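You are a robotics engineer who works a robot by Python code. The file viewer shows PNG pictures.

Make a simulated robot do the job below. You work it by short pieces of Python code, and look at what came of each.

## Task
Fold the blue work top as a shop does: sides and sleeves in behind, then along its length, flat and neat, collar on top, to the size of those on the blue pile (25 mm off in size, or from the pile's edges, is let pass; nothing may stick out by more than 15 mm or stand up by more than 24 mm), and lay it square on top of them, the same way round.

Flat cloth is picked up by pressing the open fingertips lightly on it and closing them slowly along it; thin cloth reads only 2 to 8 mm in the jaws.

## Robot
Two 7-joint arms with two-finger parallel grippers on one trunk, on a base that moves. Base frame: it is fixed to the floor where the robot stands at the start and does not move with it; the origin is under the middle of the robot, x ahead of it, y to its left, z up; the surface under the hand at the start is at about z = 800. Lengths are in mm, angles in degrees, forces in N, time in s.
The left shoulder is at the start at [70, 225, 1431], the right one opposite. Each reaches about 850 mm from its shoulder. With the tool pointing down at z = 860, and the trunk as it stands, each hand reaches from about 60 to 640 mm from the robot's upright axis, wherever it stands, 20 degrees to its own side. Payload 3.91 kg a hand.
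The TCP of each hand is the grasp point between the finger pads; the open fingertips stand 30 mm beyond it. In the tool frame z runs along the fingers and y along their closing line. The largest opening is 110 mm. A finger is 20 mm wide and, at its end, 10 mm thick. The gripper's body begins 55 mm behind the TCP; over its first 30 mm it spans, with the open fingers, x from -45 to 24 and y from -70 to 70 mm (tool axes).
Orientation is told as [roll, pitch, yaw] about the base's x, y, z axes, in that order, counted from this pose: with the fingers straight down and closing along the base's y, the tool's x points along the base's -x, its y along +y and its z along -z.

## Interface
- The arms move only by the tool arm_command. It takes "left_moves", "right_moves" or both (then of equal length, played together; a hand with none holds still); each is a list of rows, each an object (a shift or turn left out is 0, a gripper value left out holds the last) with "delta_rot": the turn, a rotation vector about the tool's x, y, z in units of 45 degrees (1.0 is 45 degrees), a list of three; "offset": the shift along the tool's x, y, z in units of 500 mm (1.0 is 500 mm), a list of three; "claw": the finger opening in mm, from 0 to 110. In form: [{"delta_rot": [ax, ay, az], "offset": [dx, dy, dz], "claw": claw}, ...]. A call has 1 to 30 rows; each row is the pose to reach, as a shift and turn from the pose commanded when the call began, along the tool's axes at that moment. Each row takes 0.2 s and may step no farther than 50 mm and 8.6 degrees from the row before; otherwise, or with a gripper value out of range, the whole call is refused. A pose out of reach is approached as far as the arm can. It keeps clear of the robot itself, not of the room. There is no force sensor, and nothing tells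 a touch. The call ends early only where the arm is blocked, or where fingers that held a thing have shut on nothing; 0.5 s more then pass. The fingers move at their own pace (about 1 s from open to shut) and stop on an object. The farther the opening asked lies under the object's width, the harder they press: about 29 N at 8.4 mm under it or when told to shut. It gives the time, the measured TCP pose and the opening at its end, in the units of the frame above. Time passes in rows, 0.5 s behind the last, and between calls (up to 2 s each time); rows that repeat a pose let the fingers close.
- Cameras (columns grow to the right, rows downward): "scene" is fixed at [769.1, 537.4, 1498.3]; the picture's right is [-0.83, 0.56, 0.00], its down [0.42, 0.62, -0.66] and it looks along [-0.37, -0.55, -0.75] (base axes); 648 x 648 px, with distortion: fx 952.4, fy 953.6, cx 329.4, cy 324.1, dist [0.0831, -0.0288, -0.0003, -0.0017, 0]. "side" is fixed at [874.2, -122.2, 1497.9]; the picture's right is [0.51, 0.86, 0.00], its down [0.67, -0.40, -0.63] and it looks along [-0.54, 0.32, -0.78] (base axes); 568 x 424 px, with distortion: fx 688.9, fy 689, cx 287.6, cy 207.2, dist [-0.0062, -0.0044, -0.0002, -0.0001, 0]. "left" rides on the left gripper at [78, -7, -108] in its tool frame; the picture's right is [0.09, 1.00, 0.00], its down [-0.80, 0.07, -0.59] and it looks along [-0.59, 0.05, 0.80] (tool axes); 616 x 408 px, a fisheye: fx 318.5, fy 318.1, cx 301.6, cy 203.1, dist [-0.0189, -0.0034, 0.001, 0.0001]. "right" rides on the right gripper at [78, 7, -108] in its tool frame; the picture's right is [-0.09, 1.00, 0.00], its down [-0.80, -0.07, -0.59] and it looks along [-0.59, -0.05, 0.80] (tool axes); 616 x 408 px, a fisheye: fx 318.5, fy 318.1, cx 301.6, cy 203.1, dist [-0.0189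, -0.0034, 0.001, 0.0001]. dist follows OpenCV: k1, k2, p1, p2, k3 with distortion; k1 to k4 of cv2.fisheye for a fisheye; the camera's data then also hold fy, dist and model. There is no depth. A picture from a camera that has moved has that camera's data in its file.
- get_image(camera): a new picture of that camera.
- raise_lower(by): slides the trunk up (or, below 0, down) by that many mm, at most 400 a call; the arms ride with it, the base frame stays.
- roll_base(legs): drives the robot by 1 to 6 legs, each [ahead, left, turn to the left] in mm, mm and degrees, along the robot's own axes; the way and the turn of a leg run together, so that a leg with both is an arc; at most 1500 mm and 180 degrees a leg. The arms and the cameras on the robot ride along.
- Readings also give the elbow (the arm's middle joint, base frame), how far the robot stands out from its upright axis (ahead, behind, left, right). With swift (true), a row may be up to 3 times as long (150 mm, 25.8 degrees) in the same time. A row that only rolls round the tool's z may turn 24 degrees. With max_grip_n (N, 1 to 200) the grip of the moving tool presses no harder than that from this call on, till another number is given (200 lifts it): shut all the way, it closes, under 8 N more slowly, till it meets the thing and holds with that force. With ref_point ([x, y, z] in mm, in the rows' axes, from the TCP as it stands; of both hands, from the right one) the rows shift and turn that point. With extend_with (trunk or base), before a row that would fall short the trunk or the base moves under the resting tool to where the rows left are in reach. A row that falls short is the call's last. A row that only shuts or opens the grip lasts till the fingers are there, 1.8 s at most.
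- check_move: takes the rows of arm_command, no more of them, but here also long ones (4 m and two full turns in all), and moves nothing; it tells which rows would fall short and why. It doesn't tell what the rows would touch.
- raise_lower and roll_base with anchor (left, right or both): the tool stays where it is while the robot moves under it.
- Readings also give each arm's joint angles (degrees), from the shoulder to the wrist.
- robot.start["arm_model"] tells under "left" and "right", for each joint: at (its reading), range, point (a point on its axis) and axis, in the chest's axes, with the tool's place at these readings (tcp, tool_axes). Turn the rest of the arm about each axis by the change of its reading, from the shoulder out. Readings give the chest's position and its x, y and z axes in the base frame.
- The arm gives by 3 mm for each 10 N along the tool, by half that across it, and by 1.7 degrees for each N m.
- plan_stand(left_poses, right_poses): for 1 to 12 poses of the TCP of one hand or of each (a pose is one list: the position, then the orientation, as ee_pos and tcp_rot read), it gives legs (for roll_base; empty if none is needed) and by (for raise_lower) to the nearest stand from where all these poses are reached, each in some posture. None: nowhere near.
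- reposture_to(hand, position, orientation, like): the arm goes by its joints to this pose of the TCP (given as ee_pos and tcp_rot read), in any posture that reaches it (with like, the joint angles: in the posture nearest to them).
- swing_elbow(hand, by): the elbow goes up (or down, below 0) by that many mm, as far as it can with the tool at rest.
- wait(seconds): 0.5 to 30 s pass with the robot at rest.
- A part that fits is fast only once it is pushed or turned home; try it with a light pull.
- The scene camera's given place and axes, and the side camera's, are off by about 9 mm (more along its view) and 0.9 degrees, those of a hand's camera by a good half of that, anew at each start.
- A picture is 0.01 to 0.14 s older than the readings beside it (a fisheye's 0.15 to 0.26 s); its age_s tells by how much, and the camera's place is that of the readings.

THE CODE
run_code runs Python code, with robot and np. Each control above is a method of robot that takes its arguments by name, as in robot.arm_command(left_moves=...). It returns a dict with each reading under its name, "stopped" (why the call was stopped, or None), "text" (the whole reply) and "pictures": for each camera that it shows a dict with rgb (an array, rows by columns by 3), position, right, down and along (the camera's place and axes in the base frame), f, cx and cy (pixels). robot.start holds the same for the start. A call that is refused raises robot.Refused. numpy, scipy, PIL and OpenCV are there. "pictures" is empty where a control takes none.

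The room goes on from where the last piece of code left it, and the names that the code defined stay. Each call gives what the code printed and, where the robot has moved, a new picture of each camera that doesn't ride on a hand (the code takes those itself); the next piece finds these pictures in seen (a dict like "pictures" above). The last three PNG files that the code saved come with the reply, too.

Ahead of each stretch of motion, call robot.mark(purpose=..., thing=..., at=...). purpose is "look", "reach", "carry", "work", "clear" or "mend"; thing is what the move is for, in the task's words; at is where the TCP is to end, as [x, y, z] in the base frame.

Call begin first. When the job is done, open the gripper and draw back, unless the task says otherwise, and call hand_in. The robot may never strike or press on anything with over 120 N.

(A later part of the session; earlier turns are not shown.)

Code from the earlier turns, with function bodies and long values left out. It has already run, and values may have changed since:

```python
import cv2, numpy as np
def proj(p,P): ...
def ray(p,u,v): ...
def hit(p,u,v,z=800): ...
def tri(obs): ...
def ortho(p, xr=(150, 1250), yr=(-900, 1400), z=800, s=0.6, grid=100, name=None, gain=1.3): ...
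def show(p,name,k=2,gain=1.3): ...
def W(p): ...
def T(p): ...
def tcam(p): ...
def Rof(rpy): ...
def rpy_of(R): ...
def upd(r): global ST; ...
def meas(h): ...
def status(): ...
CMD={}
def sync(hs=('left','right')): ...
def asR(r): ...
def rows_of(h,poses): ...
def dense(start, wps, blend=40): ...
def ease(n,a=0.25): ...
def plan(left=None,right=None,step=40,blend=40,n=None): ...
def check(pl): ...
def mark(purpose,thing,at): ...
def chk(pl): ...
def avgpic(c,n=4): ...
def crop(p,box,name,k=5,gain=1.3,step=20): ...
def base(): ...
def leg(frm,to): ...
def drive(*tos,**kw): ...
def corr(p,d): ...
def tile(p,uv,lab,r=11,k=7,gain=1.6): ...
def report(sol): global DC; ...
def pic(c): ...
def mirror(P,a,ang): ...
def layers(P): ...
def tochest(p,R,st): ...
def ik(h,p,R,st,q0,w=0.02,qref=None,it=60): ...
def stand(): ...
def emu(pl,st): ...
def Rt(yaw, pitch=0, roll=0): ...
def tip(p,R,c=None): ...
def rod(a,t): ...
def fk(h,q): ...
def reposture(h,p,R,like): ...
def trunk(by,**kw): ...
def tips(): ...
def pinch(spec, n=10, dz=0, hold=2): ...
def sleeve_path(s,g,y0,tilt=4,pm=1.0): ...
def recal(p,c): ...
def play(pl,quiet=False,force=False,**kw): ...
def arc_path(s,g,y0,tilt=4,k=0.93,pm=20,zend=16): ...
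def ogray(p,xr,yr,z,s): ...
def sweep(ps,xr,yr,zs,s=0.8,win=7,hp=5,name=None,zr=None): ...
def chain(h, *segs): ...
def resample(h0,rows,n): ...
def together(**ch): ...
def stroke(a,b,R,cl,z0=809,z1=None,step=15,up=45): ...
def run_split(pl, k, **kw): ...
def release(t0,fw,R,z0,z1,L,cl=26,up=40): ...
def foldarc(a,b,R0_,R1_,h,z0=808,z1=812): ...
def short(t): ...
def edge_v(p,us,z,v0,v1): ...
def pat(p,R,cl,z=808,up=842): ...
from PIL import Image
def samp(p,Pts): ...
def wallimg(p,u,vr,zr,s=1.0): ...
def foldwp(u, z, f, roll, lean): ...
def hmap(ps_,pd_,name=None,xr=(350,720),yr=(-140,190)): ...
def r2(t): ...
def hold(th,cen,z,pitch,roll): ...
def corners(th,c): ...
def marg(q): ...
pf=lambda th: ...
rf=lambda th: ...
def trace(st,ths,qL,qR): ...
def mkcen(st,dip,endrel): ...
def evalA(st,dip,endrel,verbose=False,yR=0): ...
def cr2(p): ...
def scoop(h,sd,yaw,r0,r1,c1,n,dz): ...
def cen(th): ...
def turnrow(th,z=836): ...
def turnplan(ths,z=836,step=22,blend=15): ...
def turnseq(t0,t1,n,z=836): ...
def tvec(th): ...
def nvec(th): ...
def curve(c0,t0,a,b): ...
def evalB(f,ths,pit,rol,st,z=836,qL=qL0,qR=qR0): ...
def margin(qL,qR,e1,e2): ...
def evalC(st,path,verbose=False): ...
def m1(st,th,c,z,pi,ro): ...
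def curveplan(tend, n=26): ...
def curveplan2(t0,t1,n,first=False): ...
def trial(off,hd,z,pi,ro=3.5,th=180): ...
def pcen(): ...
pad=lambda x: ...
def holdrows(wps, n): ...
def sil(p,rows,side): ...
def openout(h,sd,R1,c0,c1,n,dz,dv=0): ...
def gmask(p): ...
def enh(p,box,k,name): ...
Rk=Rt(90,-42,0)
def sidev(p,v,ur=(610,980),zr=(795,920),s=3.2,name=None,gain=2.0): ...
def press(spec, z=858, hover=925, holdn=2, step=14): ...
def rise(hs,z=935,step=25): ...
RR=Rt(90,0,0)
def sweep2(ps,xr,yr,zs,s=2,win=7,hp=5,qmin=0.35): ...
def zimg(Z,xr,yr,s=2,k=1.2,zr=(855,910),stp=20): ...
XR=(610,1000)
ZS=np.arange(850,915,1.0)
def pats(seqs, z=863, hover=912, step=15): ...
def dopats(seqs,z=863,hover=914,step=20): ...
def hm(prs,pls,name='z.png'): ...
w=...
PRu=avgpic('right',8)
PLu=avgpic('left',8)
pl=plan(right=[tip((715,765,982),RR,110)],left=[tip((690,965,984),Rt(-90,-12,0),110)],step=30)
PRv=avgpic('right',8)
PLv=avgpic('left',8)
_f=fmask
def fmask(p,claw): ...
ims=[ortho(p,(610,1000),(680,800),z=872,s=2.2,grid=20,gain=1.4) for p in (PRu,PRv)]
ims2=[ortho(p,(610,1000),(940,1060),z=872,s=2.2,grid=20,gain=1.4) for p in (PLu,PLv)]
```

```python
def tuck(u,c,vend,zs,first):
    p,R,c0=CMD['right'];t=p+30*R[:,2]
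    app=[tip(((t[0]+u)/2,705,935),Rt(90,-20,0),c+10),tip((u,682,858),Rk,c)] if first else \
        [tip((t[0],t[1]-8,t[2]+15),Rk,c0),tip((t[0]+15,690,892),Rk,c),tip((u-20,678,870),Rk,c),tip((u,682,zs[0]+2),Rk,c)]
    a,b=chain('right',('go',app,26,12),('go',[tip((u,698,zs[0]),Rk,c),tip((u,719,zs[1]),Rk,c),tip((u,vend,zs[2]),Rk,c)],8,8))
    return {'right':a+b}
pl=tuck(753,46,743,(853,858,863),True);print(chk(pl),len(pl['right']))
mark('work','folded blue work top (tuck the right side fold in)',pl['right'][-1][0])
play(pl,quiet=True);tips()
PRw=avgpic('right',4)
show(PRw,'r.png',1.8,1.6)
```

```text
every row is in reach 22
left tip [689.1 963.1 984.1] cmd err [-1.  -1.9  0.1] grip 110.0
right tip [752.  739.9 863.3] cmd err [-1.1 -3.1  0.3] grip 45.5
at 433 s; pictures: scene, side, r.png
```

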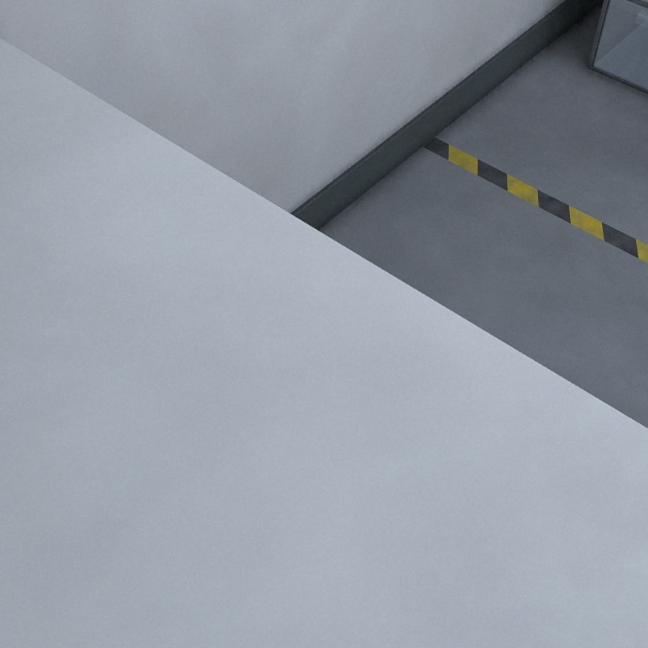

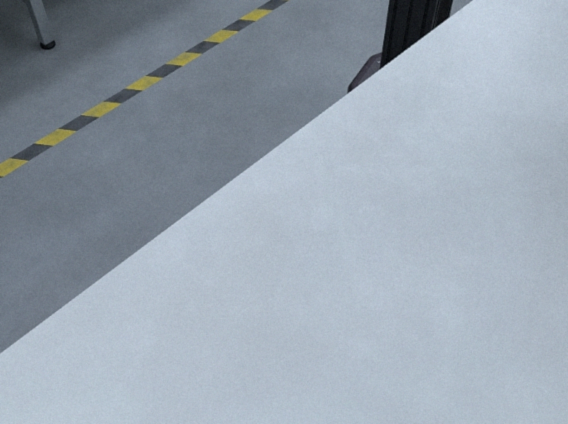

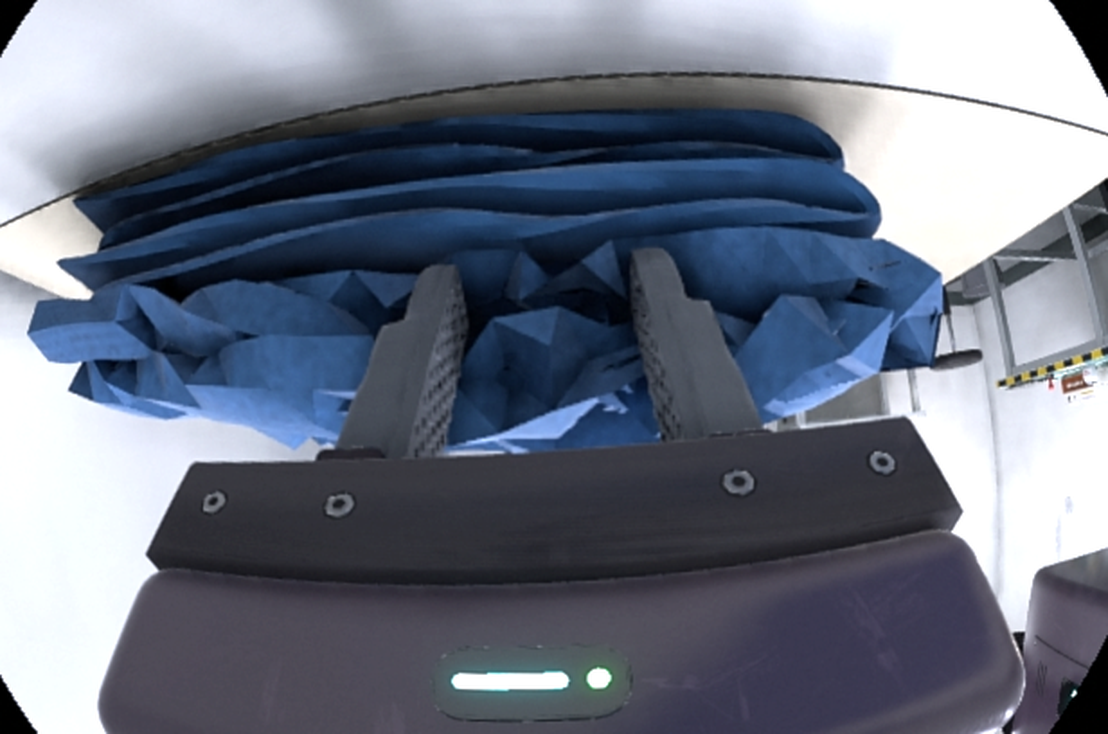

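```python
Rk2=Rt(90,-36,0)
p,R,c0=CMD['right'];t=p+30*R[:,2]
a,b=chain('right',('go',[tip((753,735,878),Rk,46),tip((762,692,893),Rk,46),tip((865,680,872),Rk2,44),tip((884,684,858),Rk2,44)],26,12),
                 ('go',[tip((884,698,857),Rk2,44),tip((884,719,861),Rk2,44),tip((884,742,865),Rk2,44)],8,8))
pl={'right':a+b};print(chk(pl),len(pl['right']))
mark('work','folded blue work top (tuck the hem corner in)',pl['right'][-1][0])
play(pl,quiet=True);tips()
PRx=avgpic('right',4)
show(PRx,'r.png',1.8,1.6)
```

```text
every row is in reach 20
left tip [688.9 963.1 984.2] cmd err [-1.2 -1.9  0.2] grip 110.0
right tip [882.9 740.5 865.9] cmd err [-1.  -1.5  0.9] grip 44.6
at 438 s; pictures: scene, side, r.png
```

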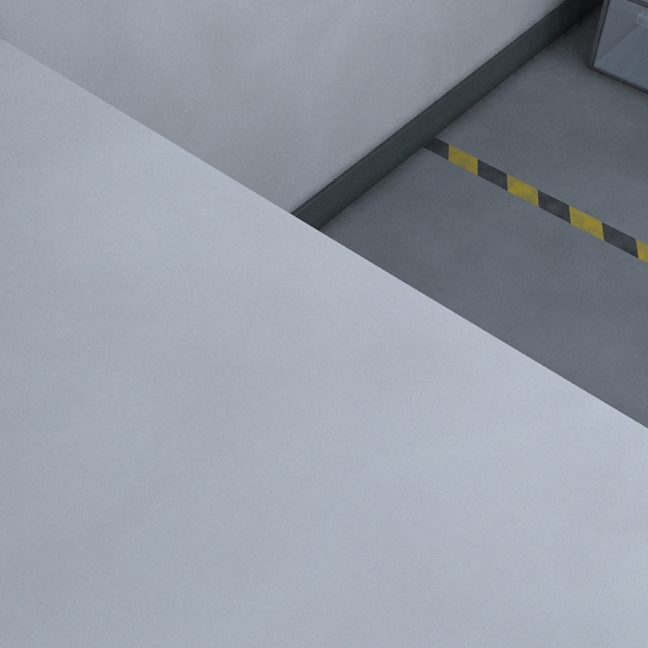

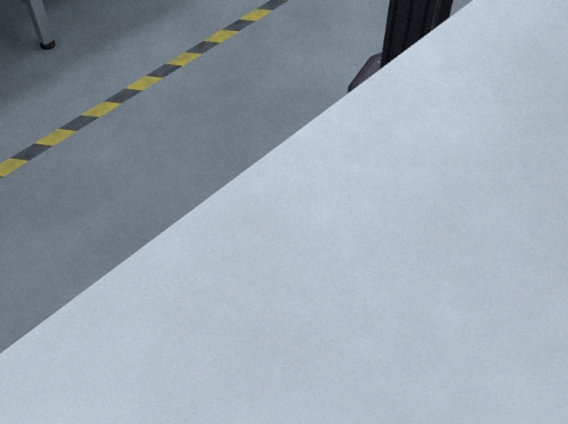

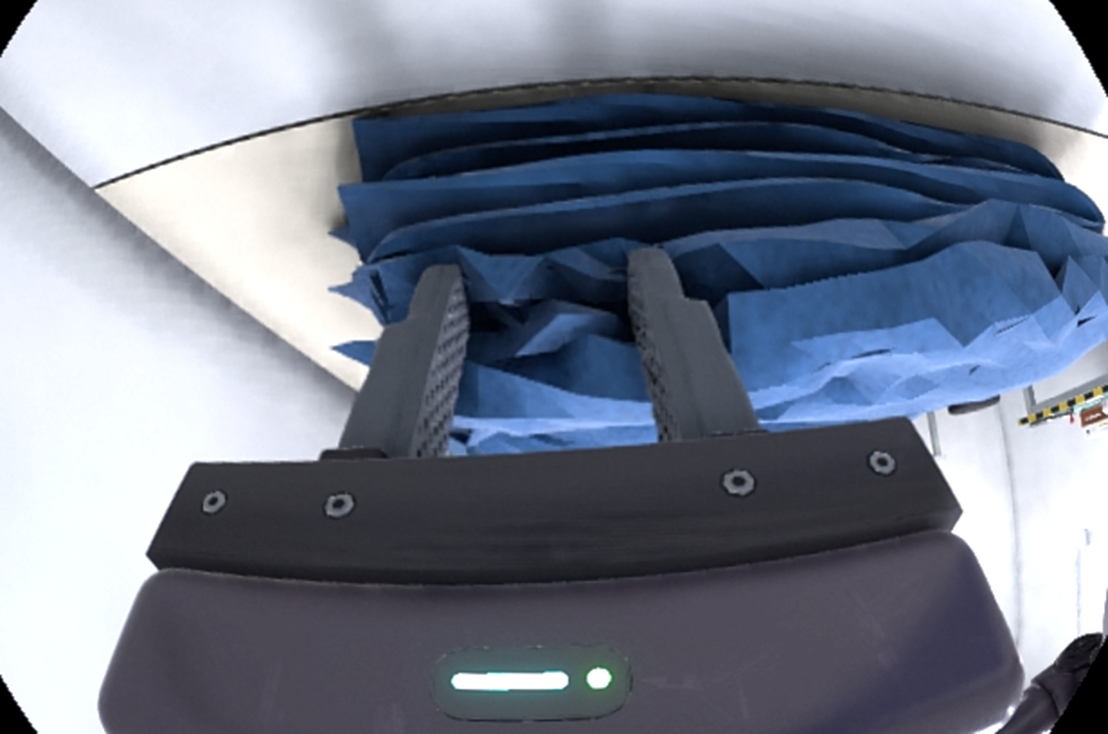

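```python
pl=plan(right=[tip((884,733,877),Rk2,44),tip((882,698,897),Rt(90,-32,0),50),tip((830,755,975),RR,110)],step=22,blend=10);print(chk(pl))
mark('clear','folded blue work top',tip((745,760,980),RR)[0])
play(pl,quiet=True)
PRy=avgpic('right',8)
play(plan(right=[tip((745,760,980),RR,110)],step=30),quiet=True)
PRz=avgpic('right',8);PLz=avgpic('left',8)
Z1,Q1=sweep2([PRy,PRz],XR,(690,920),ZS)
ims=[ortho(p,(610,1000),(680,800),z=872,s=2.4,grid=20,gain=1.4) for p in (PRu,PRy,PRz)]
zi=zimg(Z1,XR,(690,920));Image.fromarray(zi).save('z.png')
Image.fromarray(np.hstack(ims)).save('o.png')
show(PRy,'r.png',1.8)
```

```text
every row is in reach
at 444 s; pictures: scene, side, z.png, o.png, r.png
```

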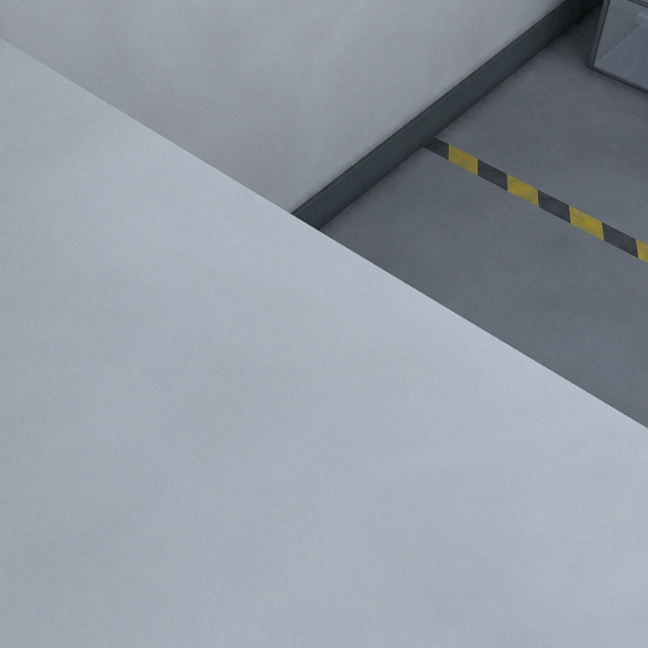

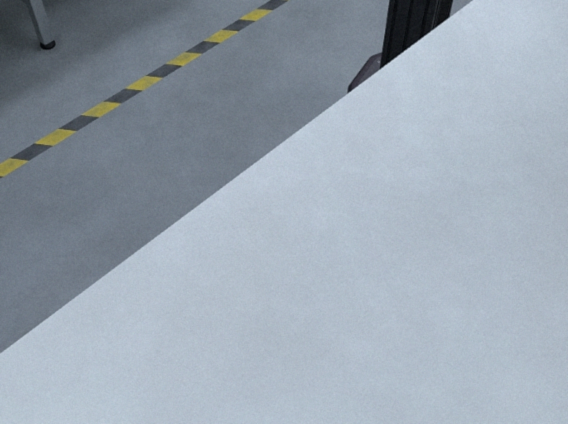

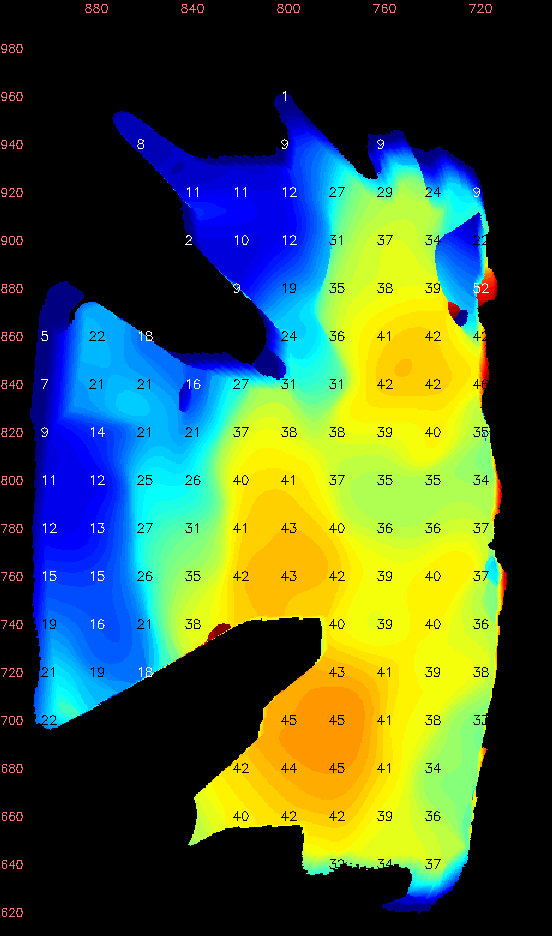

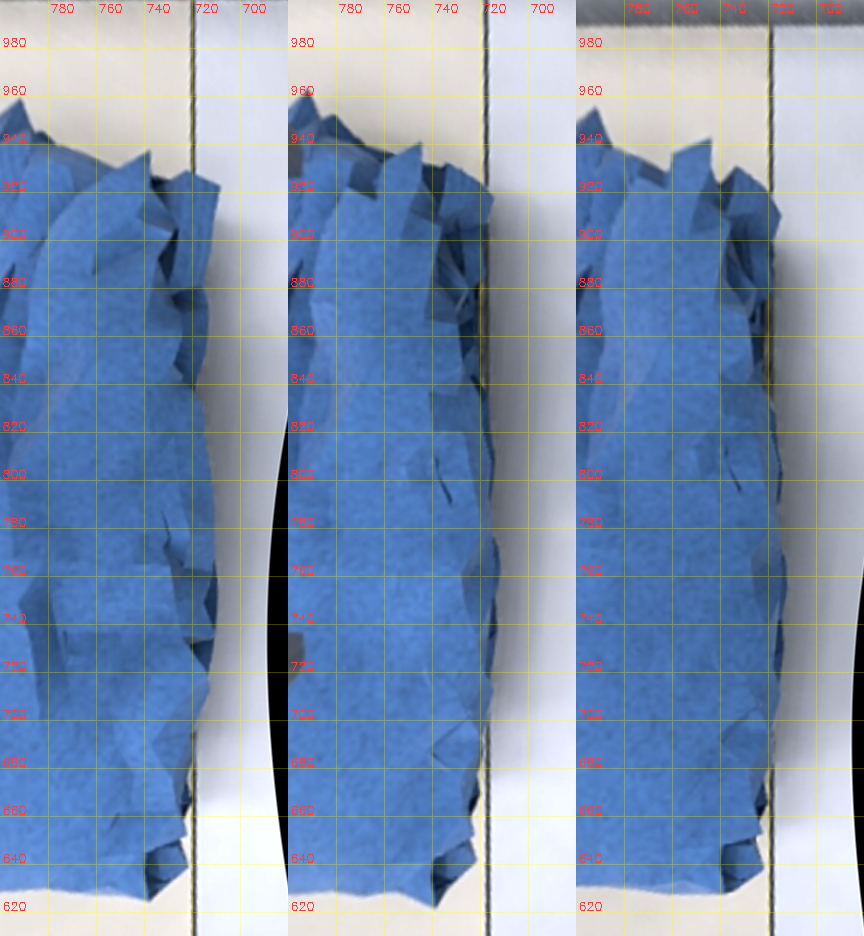

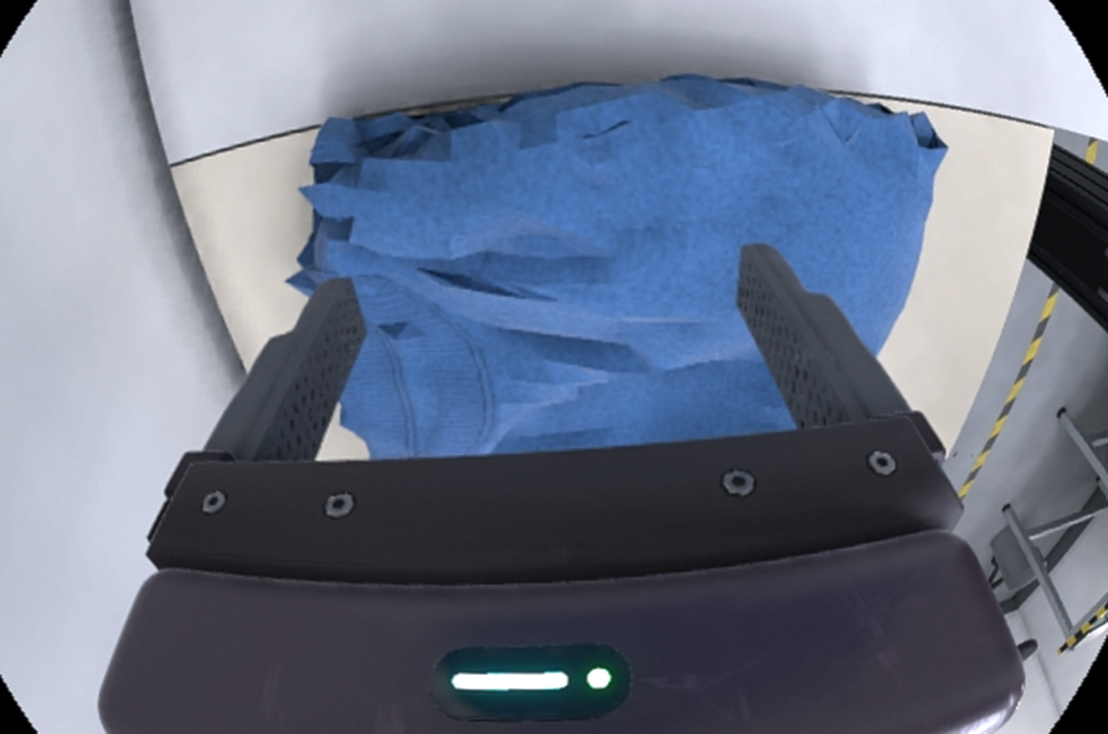

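```python
r=robot.wait(seconds=8);upd(r)
PR_=avgpic('right',8);PL_=avgpic('left',8)
ims=[ortho(p,(610,1000),(680,800),z=872,s=2.2,grid=20,gain=1.4) for p in (PRz,PR_)]
ims2=[ortho(p,(610,1000),(940,1060),z=872,s=2.2,grid=20,gain=1.4) for p in (PLv,PL_)]
Image.fromarray(np.hstack(ims2+ims)).save('o.png')
a=ortho(PL_,(600,1000),(865,1050),z=878,s=2.2,grid=50,gain=1.5);b=ortho(PR_,(600,1000),(690,865),z=878,s=2.2,grid=50,gain=1.3)
Image.fromarray(np.hstack([a,b])).save('m.png')
print(np.abs(PR_['rgb'].astype(float)-PRz['rgb']).mean(),np.abs(PL_['rgb'].astype(float)-PLz['rgb']).mean())
show(PL_,'l.png',1.8)
```

```text
1.8638419382904676 0.9350450407435702
at 452 s; pictures: scene, side, o.png, m.png, l.png
```

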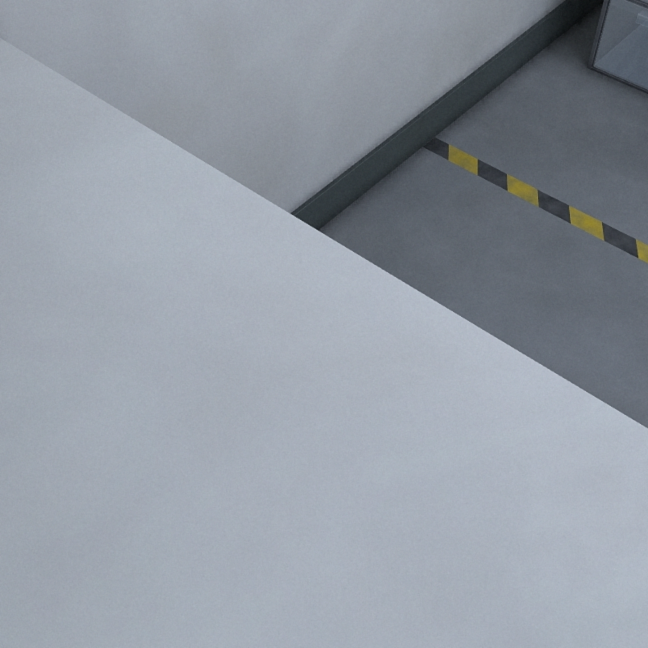

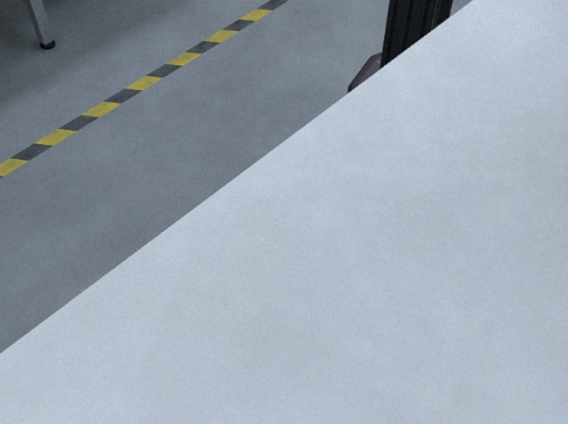

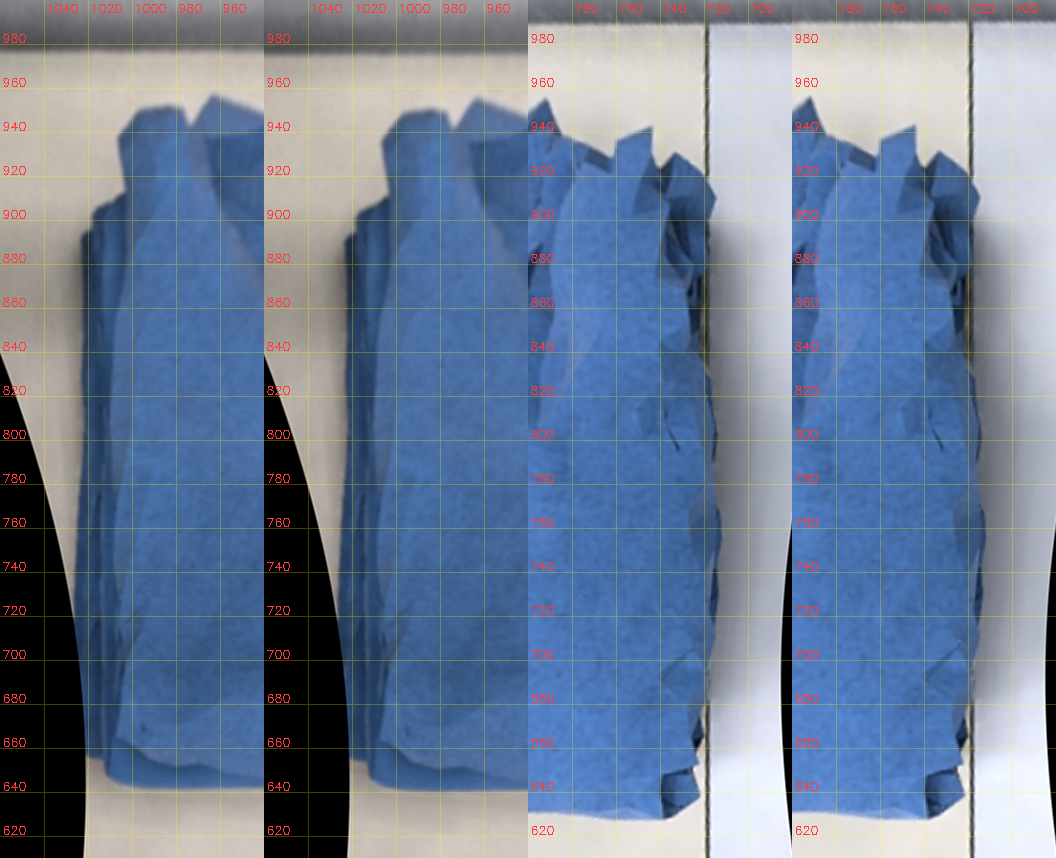

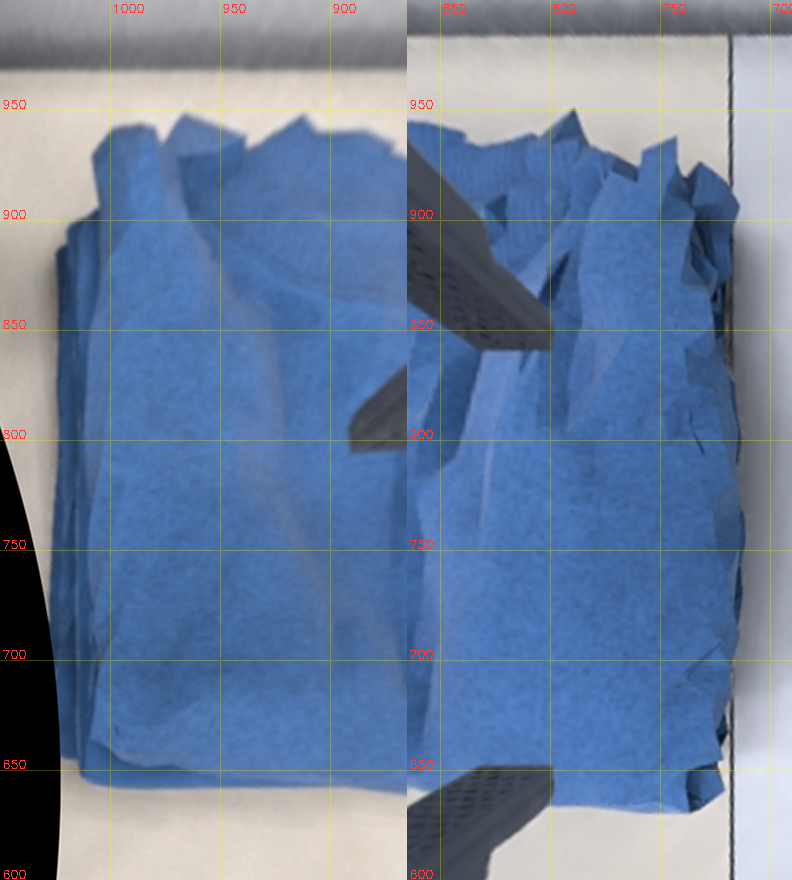

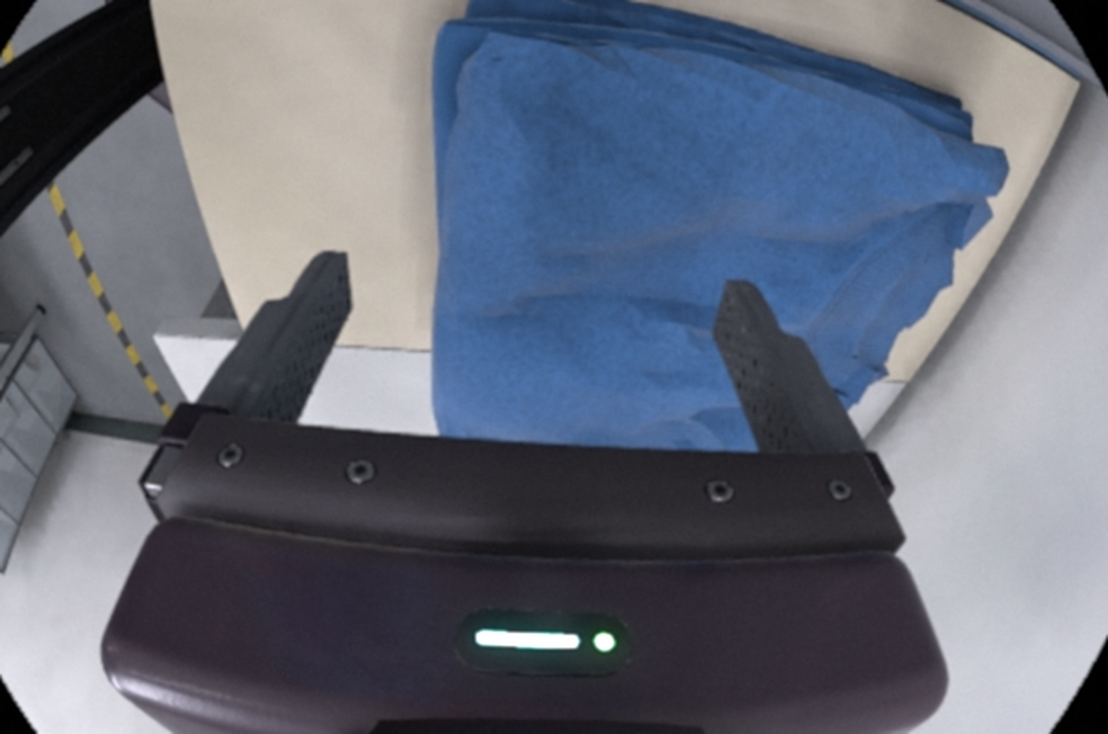

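```python
pl=plan(right=[tip((575,730,1020),Rt(75,0,0),110)],left=[tip((560,1040,1020),Rt(-60,-14,0),110)],step=45);print(chk(pl))
mark('clear','folded blue work top on the blue pile',pl['right'][-1][0])
play(pl)
PRF=avgpic('right',6);PLF=avgpic('left',6)
show(PRF,'r.png',1.8);show(PLF,'l.png',1.8)
```

```text
every row is in reach
left [ 554.6 1044.8 1048.8] [  0.3 -14.1 -60.1] grip 110.0 q [110.9, 30.1, -101.6, 119.8, -66.3, 10.8, 107.4] elbow [ 396. 1359. 1346.]
right [ 572.7  728.3 1049.3] [ 0.   0.  75.1] grip 107.5 q [150.8, 72.3, -141.6, 136.5, -83.9, 16.0, 87.1] elbow [ 435.  473. 1336.]
t 453.0 base [179.4 929.9] 14.8 chest z 1253.3 stopped None
at 453 s; pictures: scene, side, r.png, l.png
```

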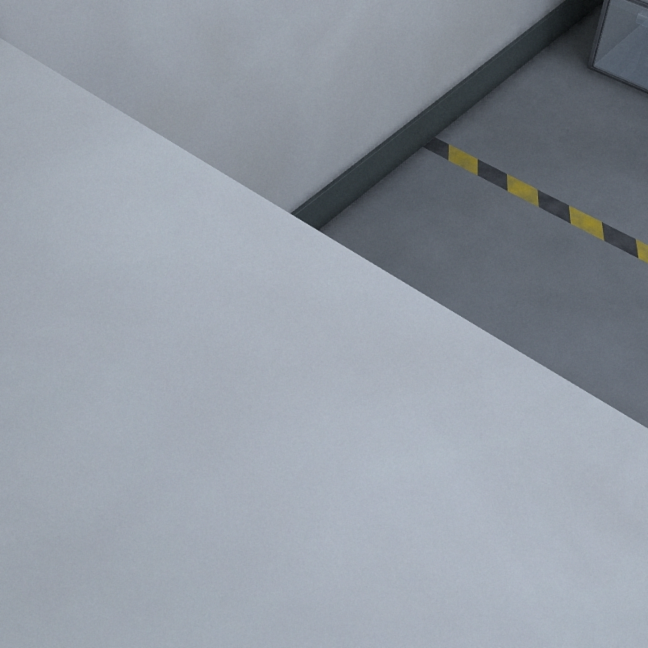

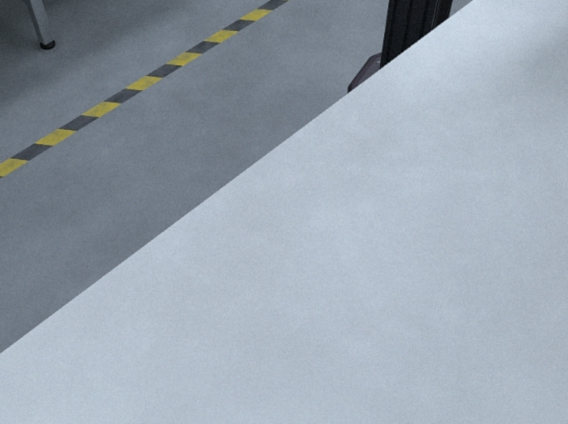

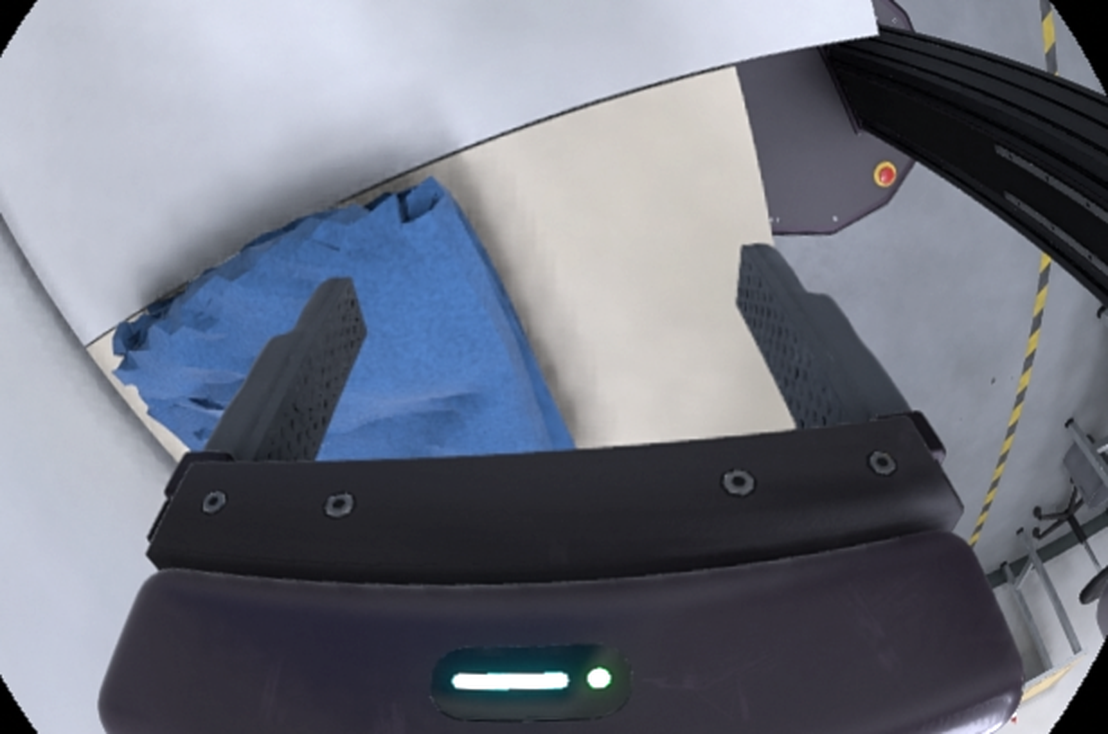

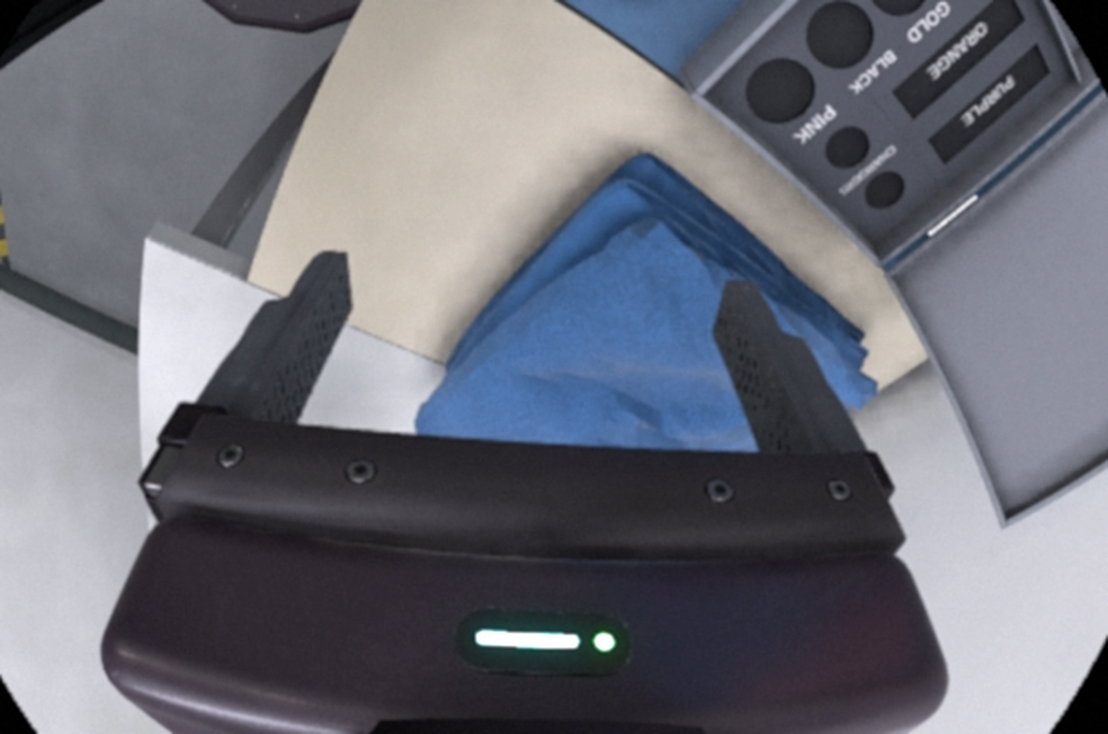

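Request:
hand_in()

```text
Handed in.
```

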